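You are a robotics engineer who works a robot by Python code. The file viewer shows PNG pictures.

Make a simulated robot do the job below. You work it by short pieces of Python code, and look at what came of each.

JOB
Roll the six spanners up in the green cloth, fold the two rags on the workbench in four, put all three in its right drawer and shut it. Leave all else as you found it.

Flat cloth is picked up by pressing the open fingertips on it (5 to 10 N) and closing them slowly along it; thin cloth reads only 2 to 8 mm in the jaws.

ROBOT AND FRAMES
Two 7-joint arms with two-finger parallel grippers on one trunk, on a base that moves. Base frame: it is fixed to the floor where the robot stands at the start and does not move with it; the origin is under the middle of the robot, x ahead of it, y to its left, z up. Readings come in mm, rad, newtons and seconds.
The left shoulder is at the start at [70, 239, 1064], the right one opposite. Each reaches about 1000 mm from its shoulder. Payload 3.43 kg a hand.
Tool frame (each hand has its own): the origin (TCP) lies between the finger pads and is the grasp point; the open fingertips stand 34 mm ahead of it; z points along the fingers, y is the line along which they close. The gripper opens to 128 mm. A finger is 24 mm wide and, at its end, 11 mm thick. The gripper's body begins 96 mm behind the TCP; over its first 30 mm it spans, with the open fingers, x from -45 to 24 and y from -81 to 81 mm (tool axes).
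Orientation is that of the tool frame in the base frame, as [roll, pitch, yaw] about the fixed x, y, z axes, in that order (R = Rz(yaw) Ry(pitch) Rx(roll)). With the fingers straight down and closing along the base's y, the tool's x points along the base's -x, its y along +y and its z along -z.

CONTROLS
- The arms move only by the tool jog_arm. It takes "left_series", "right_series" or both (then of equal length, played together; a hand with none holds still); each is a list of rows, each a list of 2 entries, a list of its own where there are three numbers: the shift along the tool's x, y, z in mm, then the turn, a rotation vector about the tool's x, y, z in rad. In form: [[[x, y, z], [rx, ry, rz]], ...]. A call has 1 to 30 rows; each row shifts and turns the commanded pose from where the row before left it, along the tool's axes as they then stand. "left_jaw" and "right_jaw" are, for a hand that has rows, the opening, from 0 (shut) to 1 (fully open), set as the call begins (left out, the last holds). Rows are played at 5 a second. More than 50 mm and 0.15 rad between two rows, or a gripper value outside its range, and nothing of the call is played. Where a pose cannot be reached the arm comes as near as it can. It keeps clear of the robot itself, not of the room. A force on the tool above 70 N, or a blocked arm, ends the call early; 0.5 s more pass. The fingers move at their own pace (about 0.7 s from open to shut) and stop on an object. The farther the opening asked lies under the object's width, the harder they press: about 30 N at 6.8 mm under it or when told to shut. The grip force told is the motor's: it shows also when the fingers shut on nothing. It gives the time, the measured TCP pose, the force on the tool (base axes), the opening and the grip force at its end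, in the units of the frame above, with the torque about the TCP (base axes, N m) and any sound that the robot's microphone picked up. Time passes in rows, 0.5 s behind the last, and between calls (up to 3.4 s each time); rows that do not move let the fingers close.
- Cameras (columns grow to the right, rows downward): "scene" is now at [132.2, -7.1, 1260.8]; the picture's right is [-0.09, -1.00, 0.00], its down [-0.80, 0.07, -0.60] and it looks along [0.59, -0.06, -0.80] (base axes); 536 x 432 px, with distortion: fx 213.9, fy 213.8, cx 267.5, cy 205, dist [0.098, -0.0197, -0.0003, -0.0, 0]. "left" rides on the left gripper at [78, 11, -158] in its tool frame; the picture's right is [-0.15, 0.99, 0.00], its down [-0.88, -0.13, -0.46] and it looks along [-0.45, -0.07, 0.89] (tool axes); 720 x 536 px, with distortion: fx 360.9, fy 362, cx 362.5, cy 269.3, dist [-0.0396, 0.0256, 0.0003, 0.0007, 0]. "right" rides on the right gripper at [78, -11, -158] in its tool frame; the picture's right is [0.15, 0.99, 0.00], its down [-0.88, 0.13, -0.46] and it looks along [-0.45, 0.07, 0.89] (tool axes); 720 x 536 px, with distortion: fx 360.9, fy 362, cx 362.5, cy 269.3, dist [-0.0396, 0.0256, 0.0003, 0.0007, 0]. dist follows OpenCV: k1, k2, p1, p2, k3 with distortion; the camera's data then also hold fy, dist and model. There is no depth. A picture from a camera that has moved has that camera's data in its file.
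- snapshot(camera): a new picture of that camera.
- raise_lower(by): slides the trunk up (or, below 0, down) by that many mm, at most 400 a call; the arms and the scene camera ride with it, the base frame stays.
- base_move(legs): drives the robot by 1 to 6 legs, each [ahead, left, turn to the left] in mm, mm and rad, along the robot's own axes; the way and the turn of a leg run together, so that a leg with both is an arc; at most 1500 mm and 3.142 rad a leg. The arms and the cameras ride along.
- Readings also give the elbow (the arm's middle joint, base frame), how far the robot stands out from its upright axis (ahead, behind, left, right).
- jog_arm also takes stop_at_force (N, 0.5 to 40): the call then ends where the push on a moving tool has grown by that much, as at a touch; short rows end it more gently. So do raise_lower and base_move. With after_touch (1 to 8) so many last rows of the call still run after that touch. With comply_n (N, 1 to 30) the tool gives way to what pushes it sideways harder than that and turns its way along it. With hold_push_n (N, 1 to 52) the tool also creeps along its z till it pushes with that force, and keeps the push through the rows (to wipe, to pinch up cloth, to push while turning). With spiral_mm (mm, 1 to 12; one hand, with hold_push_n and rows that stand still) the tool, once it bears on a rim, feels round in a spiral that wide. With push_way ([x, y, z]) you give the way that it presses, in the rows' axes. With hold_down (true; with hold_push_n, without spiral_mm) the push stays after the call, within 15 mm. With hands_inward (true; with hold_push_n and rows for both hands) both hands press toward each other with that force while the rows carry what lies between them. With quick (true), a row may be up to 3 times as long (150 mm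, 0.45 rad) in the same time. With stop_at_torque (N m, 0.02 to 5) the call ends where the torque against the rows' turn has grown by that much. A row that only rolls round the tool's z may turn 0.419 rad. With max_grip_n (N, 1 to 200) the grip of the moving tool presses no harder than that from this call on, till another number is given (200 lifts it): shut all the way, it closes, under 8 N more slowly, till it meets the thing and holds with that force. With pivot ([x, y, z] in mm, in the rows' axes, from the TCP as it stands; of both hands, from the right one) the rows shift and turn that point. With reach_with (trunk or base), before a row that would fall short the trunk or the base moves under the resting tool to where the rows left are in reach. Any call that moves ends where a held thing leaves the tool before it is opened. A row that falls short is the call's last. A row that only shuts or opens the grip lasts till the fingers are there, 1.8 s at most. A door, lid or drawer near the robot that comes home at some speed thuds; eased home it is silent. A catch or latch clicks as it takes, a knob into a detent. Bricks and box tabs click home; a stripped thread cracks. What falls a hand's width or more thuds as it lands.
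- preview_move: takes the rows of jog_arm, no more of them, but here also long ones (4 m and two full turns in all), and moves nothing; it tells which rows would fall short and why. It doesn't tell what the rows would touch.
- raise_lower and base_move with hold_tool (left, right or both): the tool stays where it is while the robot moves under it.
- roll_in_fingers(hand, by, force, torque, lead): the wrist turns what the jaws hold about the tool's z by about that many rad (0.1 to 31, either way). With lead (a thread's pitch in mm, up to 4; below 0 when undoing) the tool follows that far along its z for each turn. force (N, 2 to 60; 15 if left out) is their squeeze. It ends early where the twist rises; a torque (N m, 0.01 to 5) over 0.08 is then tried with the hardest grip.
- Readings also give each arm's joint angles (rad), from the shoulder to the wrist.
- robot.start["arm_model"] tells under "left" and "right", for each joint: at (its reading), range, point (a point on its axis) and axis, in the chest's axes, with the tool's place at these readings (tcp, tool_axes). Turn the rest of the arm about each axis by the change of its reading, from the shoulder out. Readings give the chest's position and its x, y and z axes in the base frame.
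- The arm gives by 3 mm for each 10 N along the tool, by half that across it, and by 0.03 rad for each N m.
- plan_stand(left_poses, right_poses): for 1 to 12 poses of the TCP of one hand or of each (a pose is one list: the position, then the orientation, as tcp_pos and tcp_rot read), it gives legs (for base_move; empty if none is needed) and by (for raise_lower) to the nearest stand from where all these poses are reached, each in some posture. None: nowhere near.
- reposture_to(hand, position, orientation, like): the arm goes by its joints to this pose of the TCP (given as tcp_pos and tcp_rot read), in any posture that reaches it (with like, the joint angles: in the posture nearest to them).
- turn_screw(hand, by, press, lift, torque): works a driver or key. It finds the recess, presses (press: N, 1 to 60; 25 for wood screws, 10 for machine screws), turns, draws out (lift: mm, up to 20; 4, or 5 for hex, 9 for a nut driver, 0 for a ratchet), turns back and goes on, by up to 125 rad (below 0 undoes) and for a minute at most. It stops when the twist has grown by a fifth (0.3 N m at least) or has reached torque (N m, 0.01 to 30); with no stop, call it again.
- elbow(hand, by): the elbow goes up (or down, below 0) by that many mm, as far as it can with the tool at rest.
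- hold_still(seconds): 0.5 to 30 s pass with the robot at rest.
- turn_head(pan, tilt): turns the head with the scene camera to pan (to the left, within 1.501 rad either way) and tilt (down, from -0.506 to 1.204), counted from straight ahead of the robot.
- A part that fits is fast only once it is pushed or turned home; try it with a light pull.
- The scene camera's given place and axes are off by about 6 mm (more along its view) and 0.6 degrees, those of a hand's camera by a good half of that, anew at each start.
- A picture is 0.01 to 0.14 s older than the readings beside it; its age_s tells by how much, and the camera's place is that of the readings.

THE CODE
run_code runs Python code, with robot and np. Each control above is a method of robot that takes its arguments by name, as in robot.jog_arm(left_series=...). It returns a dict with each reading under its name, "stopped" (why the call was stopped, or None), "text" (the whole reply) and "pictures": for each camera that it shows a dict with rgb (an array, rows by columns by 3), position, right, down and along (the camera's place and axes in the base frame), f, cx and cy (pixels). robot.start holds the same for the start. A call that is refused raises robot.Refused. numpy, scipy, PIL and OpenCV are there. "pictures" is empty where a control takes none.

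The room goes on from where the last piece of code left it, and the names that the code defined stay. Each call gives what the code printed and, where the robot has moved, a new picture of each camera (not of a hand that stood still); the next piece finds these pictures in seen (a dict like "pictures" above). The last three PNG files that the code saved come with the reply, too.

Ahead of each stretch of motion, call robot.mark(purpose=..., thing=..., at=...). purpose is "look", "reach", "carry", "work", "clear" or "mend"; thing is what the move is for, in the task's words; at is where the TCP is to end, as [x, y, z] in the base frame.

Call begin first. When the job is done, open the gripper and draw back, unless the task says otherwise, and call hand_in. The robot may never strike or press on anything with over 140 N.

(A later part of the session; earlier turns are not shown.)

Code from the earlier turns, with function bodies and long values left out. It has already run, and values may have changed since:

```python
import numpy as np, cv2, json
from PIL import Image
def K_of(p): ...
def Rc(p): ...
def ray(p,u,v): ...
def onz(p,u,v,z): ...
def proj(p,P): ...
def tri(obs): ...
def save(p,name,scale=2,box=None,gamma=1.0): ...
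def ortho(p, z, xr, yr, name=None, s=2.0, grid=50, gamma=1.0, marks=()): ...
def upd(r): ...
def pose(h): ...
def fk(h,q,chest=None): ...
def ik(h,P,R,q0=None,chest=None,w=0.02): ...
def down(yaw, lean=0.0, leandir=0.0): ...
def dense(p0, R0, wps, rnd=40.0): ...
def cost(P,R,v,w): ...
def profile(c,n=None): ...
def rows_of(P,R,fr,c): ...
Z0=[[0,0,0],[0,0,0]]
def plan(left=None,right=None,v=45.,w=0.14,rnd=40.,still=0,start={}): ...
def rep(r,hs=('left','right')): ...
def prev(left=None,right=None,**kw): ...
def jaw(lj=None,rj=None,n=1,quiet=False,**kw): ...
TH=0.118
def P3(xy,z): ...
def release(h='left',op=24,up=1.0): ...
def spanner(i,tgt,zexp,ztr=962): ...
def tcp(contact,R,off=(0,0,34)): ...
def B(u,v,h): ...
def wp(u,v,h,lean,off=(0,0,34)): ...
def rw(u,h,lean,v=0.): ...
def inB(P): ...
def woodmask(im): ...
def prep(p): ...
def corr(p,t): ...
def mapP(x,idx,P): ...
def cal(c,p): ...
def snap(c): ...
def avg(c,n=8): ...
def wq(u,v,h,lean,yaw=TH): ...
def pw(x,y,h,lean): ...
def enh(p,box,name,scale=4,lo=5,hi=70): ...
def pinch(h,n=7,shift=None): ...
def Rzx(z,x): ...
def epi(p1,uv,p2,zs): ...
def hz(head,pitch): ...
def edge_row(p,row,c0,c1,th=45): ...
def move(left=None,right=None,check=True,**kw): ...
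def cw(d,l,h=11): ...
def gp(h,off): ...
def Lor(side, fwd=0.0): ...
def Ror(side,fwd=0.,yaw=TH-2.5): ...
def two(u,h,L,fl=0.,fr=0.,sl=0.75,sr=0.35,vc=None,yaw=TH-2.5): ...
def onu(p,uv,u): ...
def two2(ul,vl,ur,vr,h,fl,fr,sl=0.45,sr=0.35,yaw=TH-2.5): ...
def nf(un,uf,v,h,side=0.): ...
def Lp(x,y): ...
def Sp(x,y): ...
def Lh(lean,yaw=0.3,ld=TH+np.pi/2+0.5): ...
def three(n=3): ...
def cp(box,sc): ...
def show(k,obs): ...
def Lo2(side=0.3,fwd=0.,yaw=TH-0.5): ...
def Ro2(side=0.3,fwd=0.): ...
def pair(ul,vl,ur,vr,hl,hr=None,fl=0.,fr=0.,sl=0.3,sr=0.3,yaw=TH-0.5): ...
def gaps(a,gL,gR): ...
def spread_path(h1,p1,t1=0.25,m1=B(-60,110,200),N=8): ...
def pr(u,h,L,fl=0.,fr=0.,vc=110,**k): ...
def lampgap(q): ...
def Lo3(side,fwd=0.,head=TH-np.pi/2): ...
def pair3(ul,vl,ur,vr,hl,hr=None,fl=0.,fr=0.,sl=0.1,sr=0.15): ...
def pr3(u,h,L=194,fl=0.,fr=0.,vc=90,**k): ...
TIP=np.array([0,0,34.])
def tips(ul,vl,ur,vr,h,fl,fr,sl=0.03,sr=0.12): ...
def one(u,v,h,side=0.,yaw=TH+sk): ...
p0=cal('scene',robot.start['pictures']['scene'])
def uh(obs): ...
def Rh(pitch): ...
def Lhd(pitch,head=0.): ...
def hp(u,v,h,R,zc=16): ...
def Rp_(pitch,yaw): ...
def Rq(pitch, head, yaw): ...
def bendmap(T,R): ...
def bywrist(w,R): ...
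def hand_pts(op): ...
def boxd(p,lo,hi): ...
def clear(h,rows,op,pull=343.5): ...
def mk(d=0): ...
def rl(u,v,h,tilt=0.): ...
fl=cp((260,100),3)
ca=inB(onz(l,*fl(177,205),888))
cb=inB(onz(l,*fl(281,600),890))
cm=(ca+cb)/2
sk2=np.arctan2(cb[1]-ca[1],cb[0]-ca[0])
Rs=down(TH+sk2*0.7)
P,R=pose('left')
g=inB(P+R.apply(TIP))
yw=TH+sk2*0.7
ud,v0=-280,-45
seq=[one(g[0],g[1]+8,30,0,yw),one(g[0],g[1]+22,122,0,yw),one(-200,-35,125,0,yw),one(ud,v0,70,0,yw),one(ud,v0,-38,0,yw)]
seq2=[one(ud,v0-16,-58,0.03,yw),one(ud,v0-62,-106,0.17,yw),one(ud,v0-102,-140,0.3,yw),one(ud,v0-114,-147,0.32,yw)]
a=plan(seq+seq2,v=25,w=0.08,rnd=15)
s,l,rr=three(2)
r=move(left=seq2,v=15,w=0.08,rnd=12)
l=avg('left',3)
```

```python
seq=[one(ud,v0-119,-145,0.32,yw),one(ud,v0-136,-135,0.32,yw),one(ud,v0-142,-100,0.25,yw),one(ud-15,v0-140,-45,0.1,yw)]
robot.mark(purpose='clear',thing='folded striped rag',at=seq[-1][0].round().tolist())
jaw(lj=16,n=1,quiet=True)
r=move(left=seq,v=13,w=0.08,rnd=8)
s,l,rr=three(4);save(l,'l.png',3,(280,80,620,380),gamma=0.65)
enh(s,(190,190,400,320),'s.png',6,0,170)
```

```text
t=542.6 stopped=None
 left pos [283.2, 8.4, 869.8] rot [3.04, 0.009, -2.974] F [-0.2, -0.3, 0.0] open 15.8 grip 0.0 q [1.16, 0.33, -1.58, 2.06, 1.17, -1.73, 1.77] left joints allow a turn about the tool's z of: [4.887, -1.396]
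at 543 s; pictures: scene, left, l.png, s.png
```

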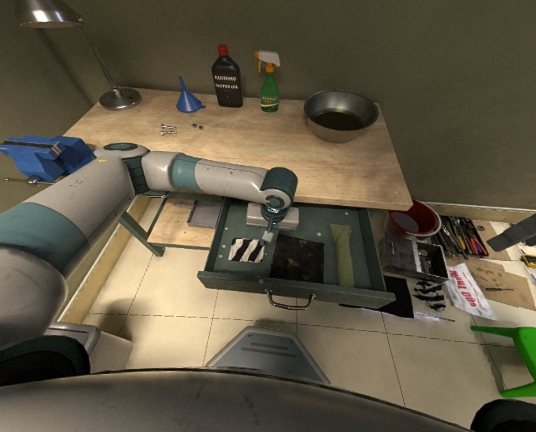

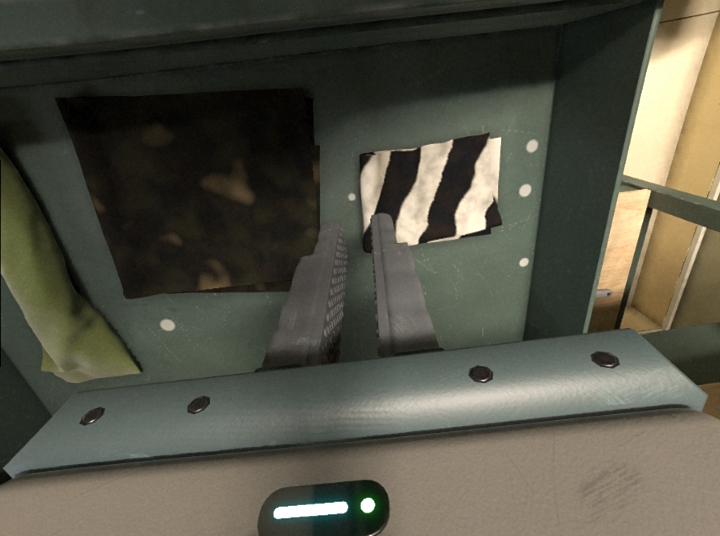

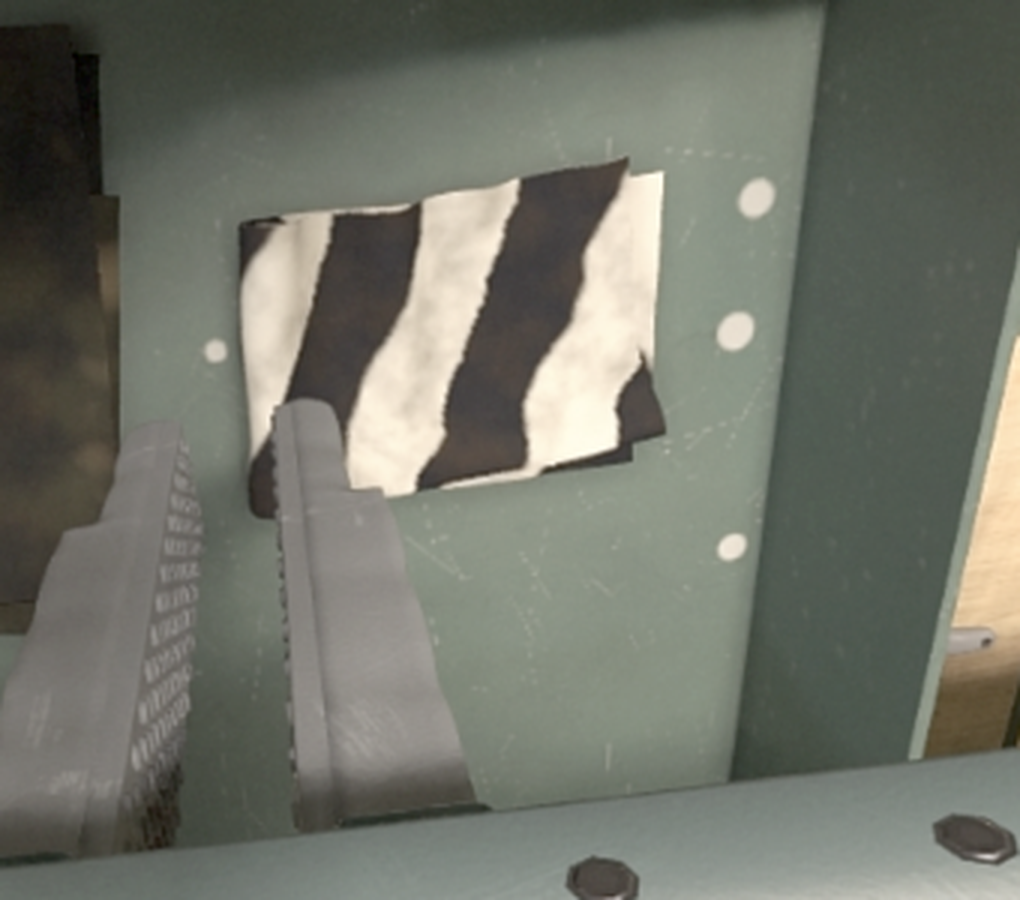

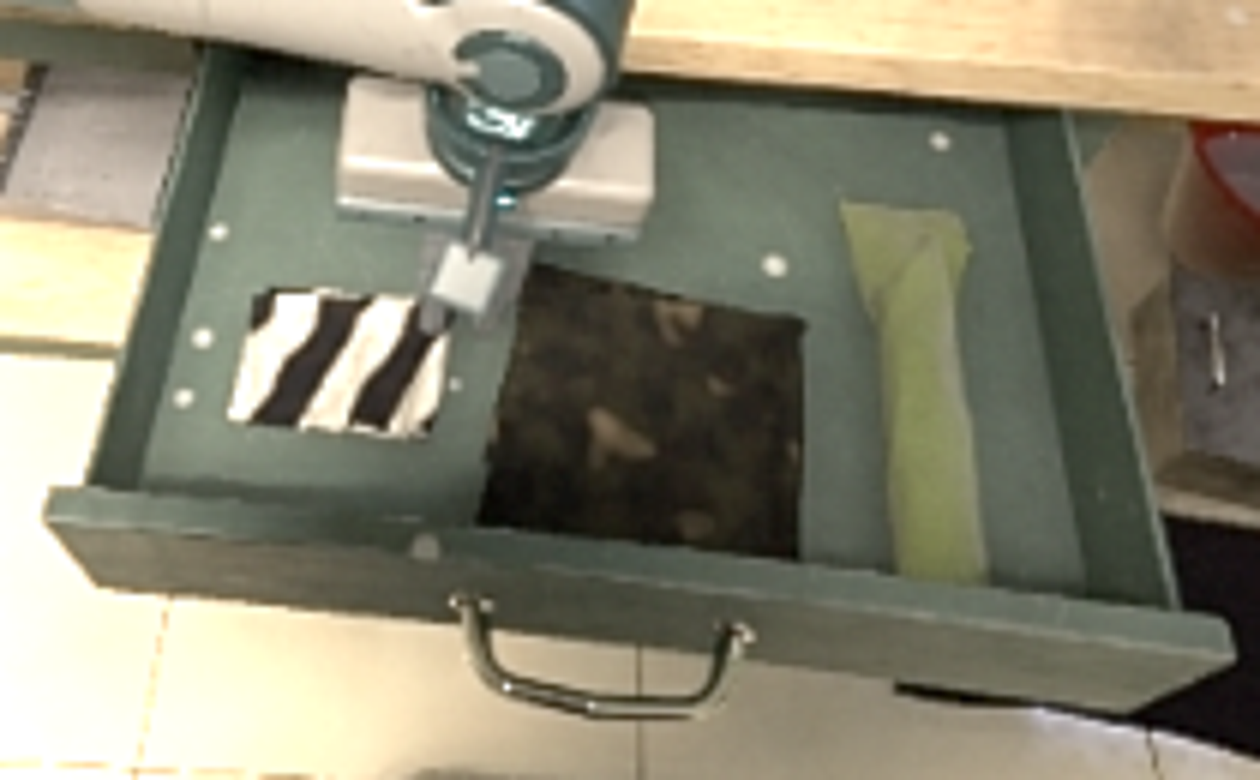

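```python
CB=(-17.7,0,20)
def pb(u,lean,h=-103.5,v=-268):
    R=down(TH,lean,TH+np.pi);return (tcp(B(u,v,h),R,CB),R)
app=[pb(-330,0.03,5,-215),pb(-470,0.03,0,-262),pb(-474,0.05,-60),pb(-470,0.05)]
push=[pb(-400,0.15),pb(-260,0.55),pb(-134,0.6)]
a1=plan(app,v=30,w=0.1,rnd=30);print(clear('left',a1['left_series'],0).T[:2])
a=plan(app+push+[pb(-112,0.6)],v=40,w=0.1,rnd=10);print(len(a['left_series']),robot.preview_move(**a)['text'][:300])
print(clear('left',a['left_series'],0,pull=0)[-4:,:3])
q=None
for p_,r_ in app+push:
    q,e1,e2=ik('left',p_,r_,q);print(q,round(e1),inB(fk('left',q)[2][3]).round())
```

```text
[[121. 113. 106.  97.  88.  85.  84.  82.  66.  40.  16.  11.  10.]
 [ 88.  74.  58.  43.  35.  34.  34.  38.  49.  55.  56.  55.  54.]]
19 left hand would fall short: row 7, 8 (row 7: the arm would meet the robot's body; short by 34.0 mm and 0.017 rad; another posture of the arm reaches the last pose; with reach_with the robot looks for a place from which the rows are in reach)
[[ 73. 116.  92.]
 [ 32.  76.  60.]
 [  2.  46.  34.]
 [  0.  30.  23.]]
[ 1.16  0.3  -1.54  2.24  1.17 -1.74  1.9 ] 0 [-276.  111.  217.]
[ 1.02  0.02 -1.66  2.4   1.09 -1.93  2.32] 0 [-296.   -7.  158.]
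[ 0.96  0.04 -1.79  2.32  0.92 -1.84  2.26] 0 [-312.    3.  133.]
[ 0.93  0.08 -1.86  2.24  0.82 -1.76  2.2 ] 0 [-322.   17.  119.]
[ 1.    0.11 -1.85  2.17  0.79 -1.71  2.1 ] 0 [-303.   33.  147.]
[ 1.11  0.12 -1.97  2.01  0.46 -1.66  2.07] 0 [-282.   36.  182.]
[ 1.19  0.15 -1.93  1.75  0.5  -1.41  1.89] 0 [-266.   48.  215.]
at 543 s; pictures: scene
```

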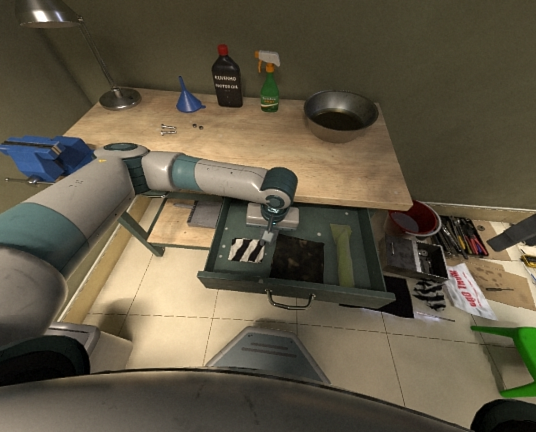

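```python
for ln,vv in[(-0.12,-268),(-0.2,-268),(-0.2,-285),(-0.28,-268)]:
    app=[pb(-330,-0.03,-5,-215),pb(-462,ln,-12,vv+4),pb(-476,ln,-62,vv),pb(-470,ln+0.04,v=vv)]
    push=[pb(-400,0.1,v=vv),pb(-260,0.55,v=vv),pb(-134,0.6,v=vv)]
    a1=plan(app,v=25,w=0.1,rnd=30)
    a=plan(app+push+[pb(-112,0.6,v=vv)],v=30,w=0.1,rnd=20);print(ln,vv,len(a['left_series']),robot.preview_move(**a)['text'][:130],robot.preview_move(**a1)['text'][:30],clear('left',a1['left_series'],0).min(0)[:2])
```

```text
-0.12 -268 23 every row is in reach every row is in reach [10. 24.]
-0.2 -268 24 every row is in reach every row is in reach [10. 25.]
-0.2 -285 24 every row is in reach every row is in reach [10. 25.]
-0.28 -268 25 every row is in reach every row is in reach [10. 25.]
at 543 s; pictures: scene
```

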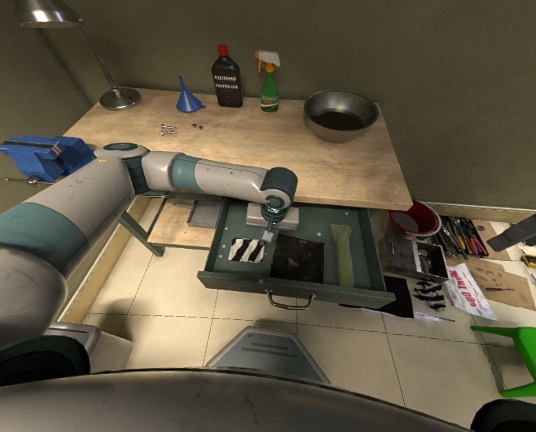

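```python
ln,vv=-0.14,-268
app=[pb(-330,-0.03,-5,-215),pb(-462,ln,-12,vv+4),pb(-476,ln,-62,vv),pb(-468,ln+0.04,v=vv)]
push=[pb(-400,0.1),pb(-260,0.55),pb(-136,0.6)]
robot.mark(purpose='reach',thing='right drawer handle',at=app[-1][0].round().tolist())
r=move(left=app,lj=0,v=26,w=0.1,rnd=30,max_grip_n=10)
robot.mark(purpose='work',thing='right drawer: push it shut',at=pb(-116,0.6)[0].round().tolist())
r=move(left=push,v=17,w=0.07,rnd=60);print(inB(np.array(r['left_elbow'])))
s,l,rr=three(2)
```

```text
t=545.7 stopped=None
 left pos [104.5, -91.9, 799.7] rot [-3.142, -0.106, -3.025] F [-0.6, -0.7, 0.7] open 0.0 grip 22.2 q [0.96, 0.12, -1.81, 2.2, 1.0, -1.64, 2.11] left joints allow a turn about the tool's z of: [5.76, -1.222]
t=550.2 stopped=None
 left pos [423.4, -54.3, 783.5] rot [-3.142, 0.599, -3.026] F [-3.7, 1.5, -5.5] open 0.0 grip 22.9 q [1.2, 0.14, -1.95, 1.77, 0.5, -1.42, 1.91] left joints allow a turn about the tool's z of: [5.411, -2.269]
[-264.83   49.58  218.  ]
at 550 s; pictures: scene, left
```

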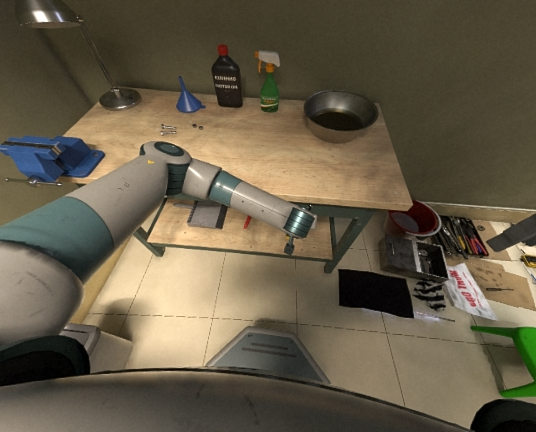

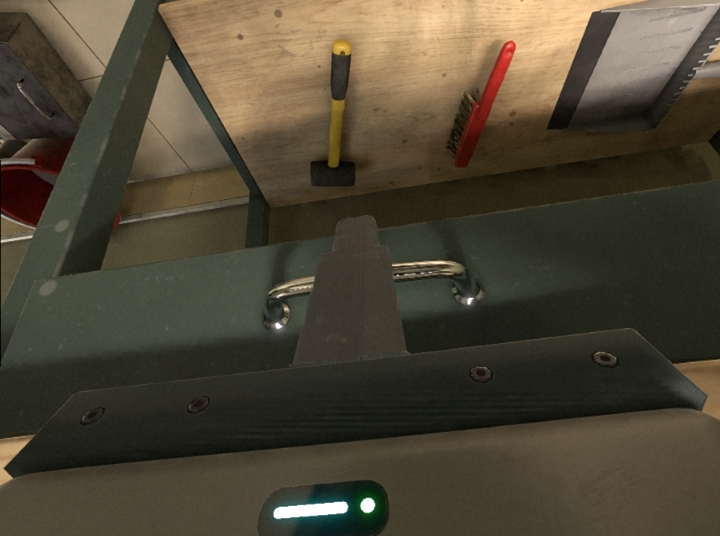

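```python
r=move(left=[pb(-106,0.6)],v=4,stop_at_force=9)
P,R=pose('left');print('bar by hand',inB(P+R.apply(CB)));print([x for x in r['text'].split('\n') if 'sound' in x or 'micro' in x])
l=avg('left',4)
print('posts',[inB(onz(l,*uv,881-103.5)).round(1) for uv in[(276,316),(466,293)]])
enh(l,(0,150,720,400),'l.png',2,0,150)
```

```text
t=552.7 stopped=stopped in row 10 (left hand): the force on the tool changed by as much as was asked; the commanded pose now lies on the row's line, as far along as the tool got
 left pos [445.5, -52.4, 784.3] rot [-3.14, 0.595, -3.03] F [-1.4, 0.4, -1.2] open 0.0 grip 22.1 q [1.21, 0.14, -1.94, 1.72, 0.53, -1.37, 1.87] left joints allow a turn about the tool's z of: [5.411, -2.269] heard: click stopped in row 10 (left hand): the force on the tool changed by as much as was asked; the commanded pose now lies on the row's line, as far along as the tool got
bar by hand [-115.06 -268.82 -103.34]
[]
posts [array([ -74.8, -331.8, -103.5]), array([ -73.4, -204.3, -103.5])]
at 553 s; pictures: scene, left, l.png
```

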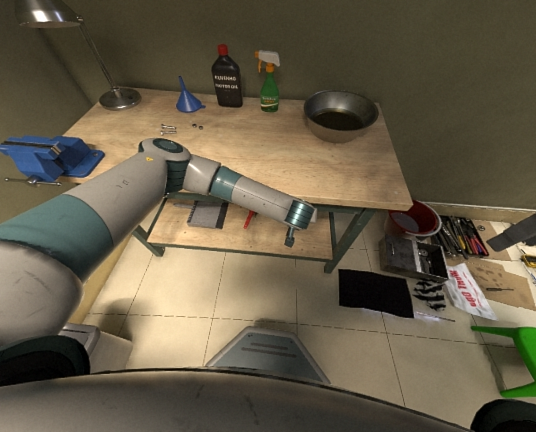

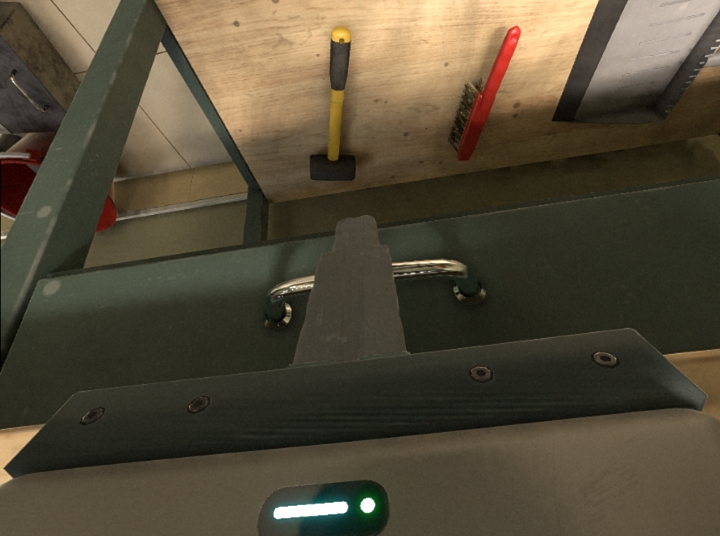

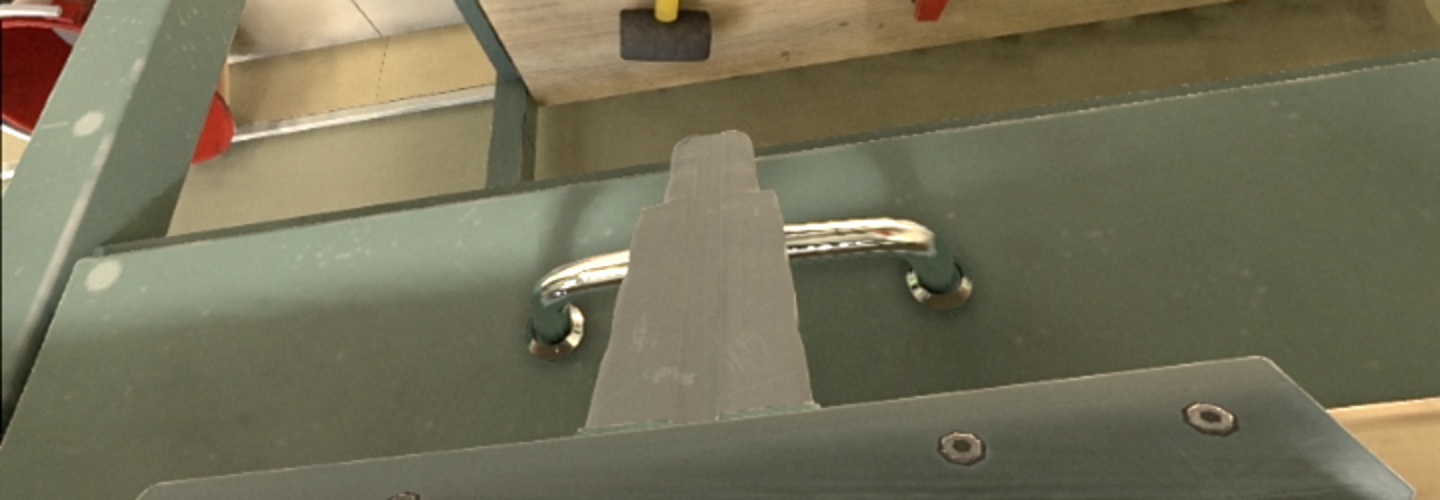

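```python
Rf=down(TH,0.1,TH+np.pi)
path=[pb(-165,0.55,-85),pb(-240,0.35,0,-200),(tcp(B(-290,60,130),Rf),Rf)]
robot.mark(purpose='clear',thing='right drawer',at=path[-1][0].round().tolist())
r=move(left=path,lj=70,v=35,w=0.1,rnd=40,max_grip_n=200);print(inB(np.array(r['left_elbow'])),lampgap(r['left_joint angles']))
s,l,rr=three(6)
save(s,'s.png',3,(30,20,480,340),gamma=0.8)
print('handle now',inB(onz(s,*proj(s,B(-116,-268,-103.5))[0],777.5)))
c=proj(s,B(-116,-268,-103.5))[0];box=(int(c[0])-150,int(c[1])-25,int(c[0])+110,int(c[1])+30);enh(s,box,'h.png',5,0,170)
# compare fixed things with the start picture
ortho(p0,882,(400,1050),(-420,900),'o0.png',0.9,100,0.8);ortho(s,882,(400,1050),(-420,900),'o1.png',0.9,100,0.8)
Image.fromarray(np.vstack([np.array(Image.open('o0.png')),np.array(Image.open('o1.png'))])).save('cmp.png')
save(s,'s.png',3,(30,20,480,340),gamma=0.8);enh(s,box,'h.png',5,0,170)
```

```text
t=556.4 stopped=None
 left pos [250.6, 254.4, 1043.9] rot [-3.138, 0.108, -3.018] F [0.0, -0.1, 0.4] open 70.0 grip 0.1 q [1.65, 1.09, -1.62, 2.44, 1.51, -1.53, 1.36] left joints allow a turn about the tool's z of: [4.363, -1.571]
[-432.9   381.68  402.  ] 430
handle now [-116.01 -267.99 -103.5 ]
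at 556 s; pictures: scene, left, cmp.png, s.png, h.png
```

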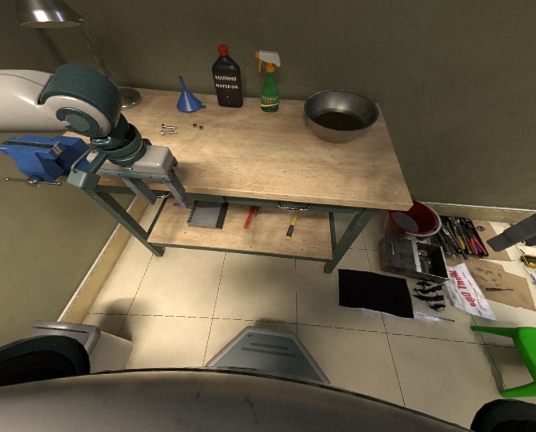

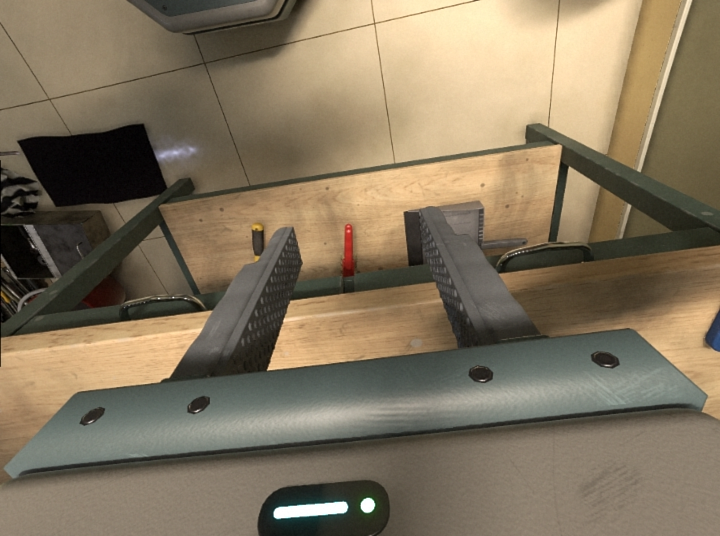

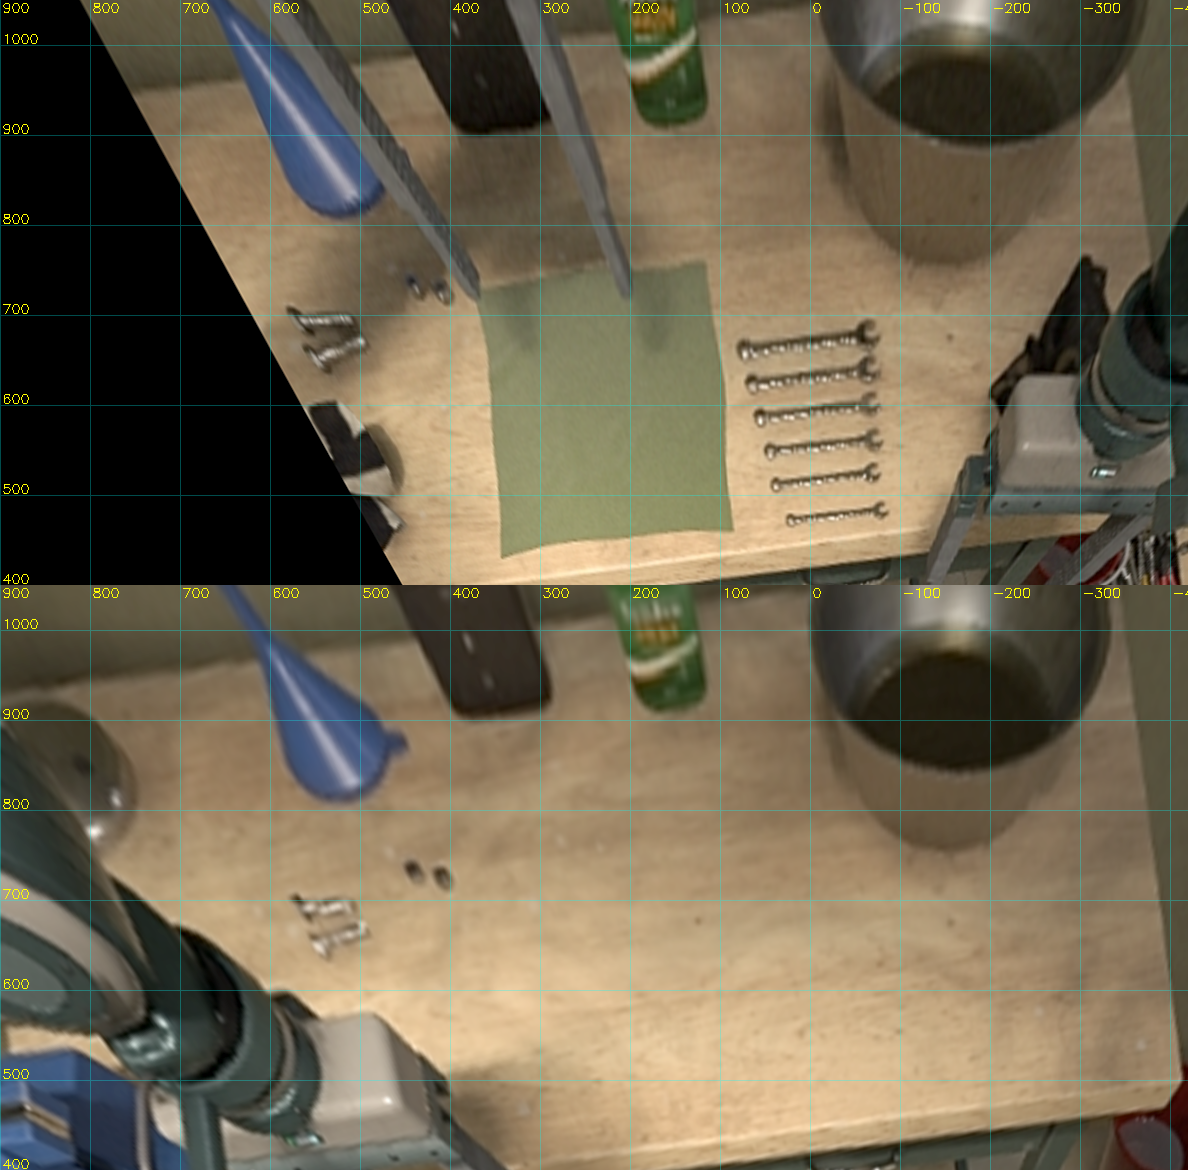

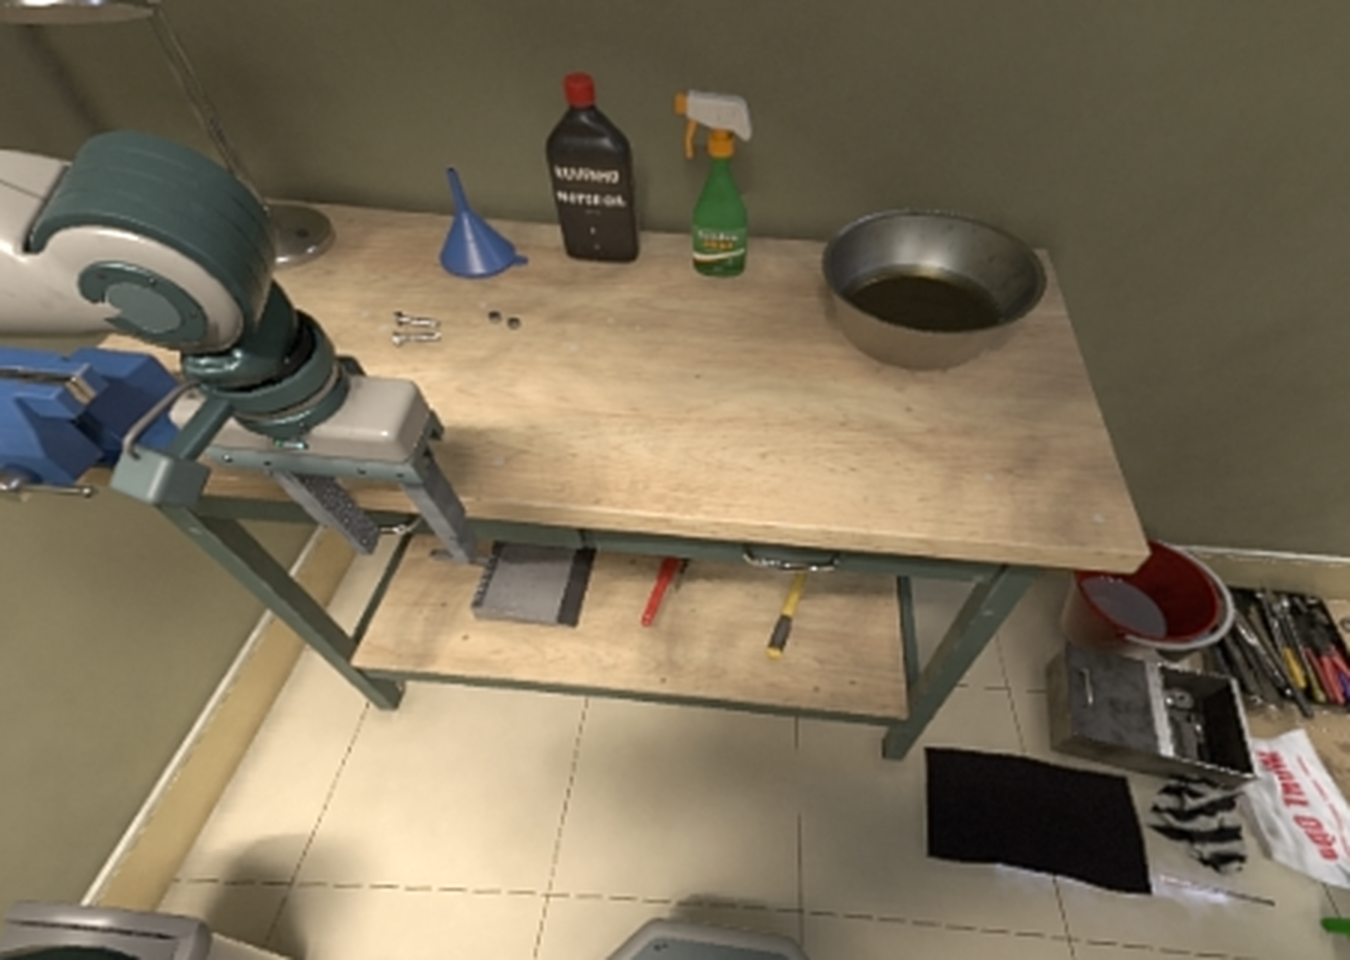

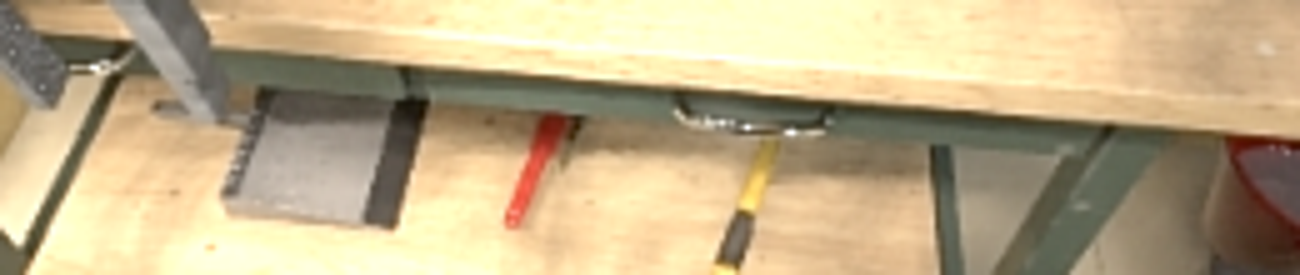

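Request:
hand_in()

```text
Handed in.
```

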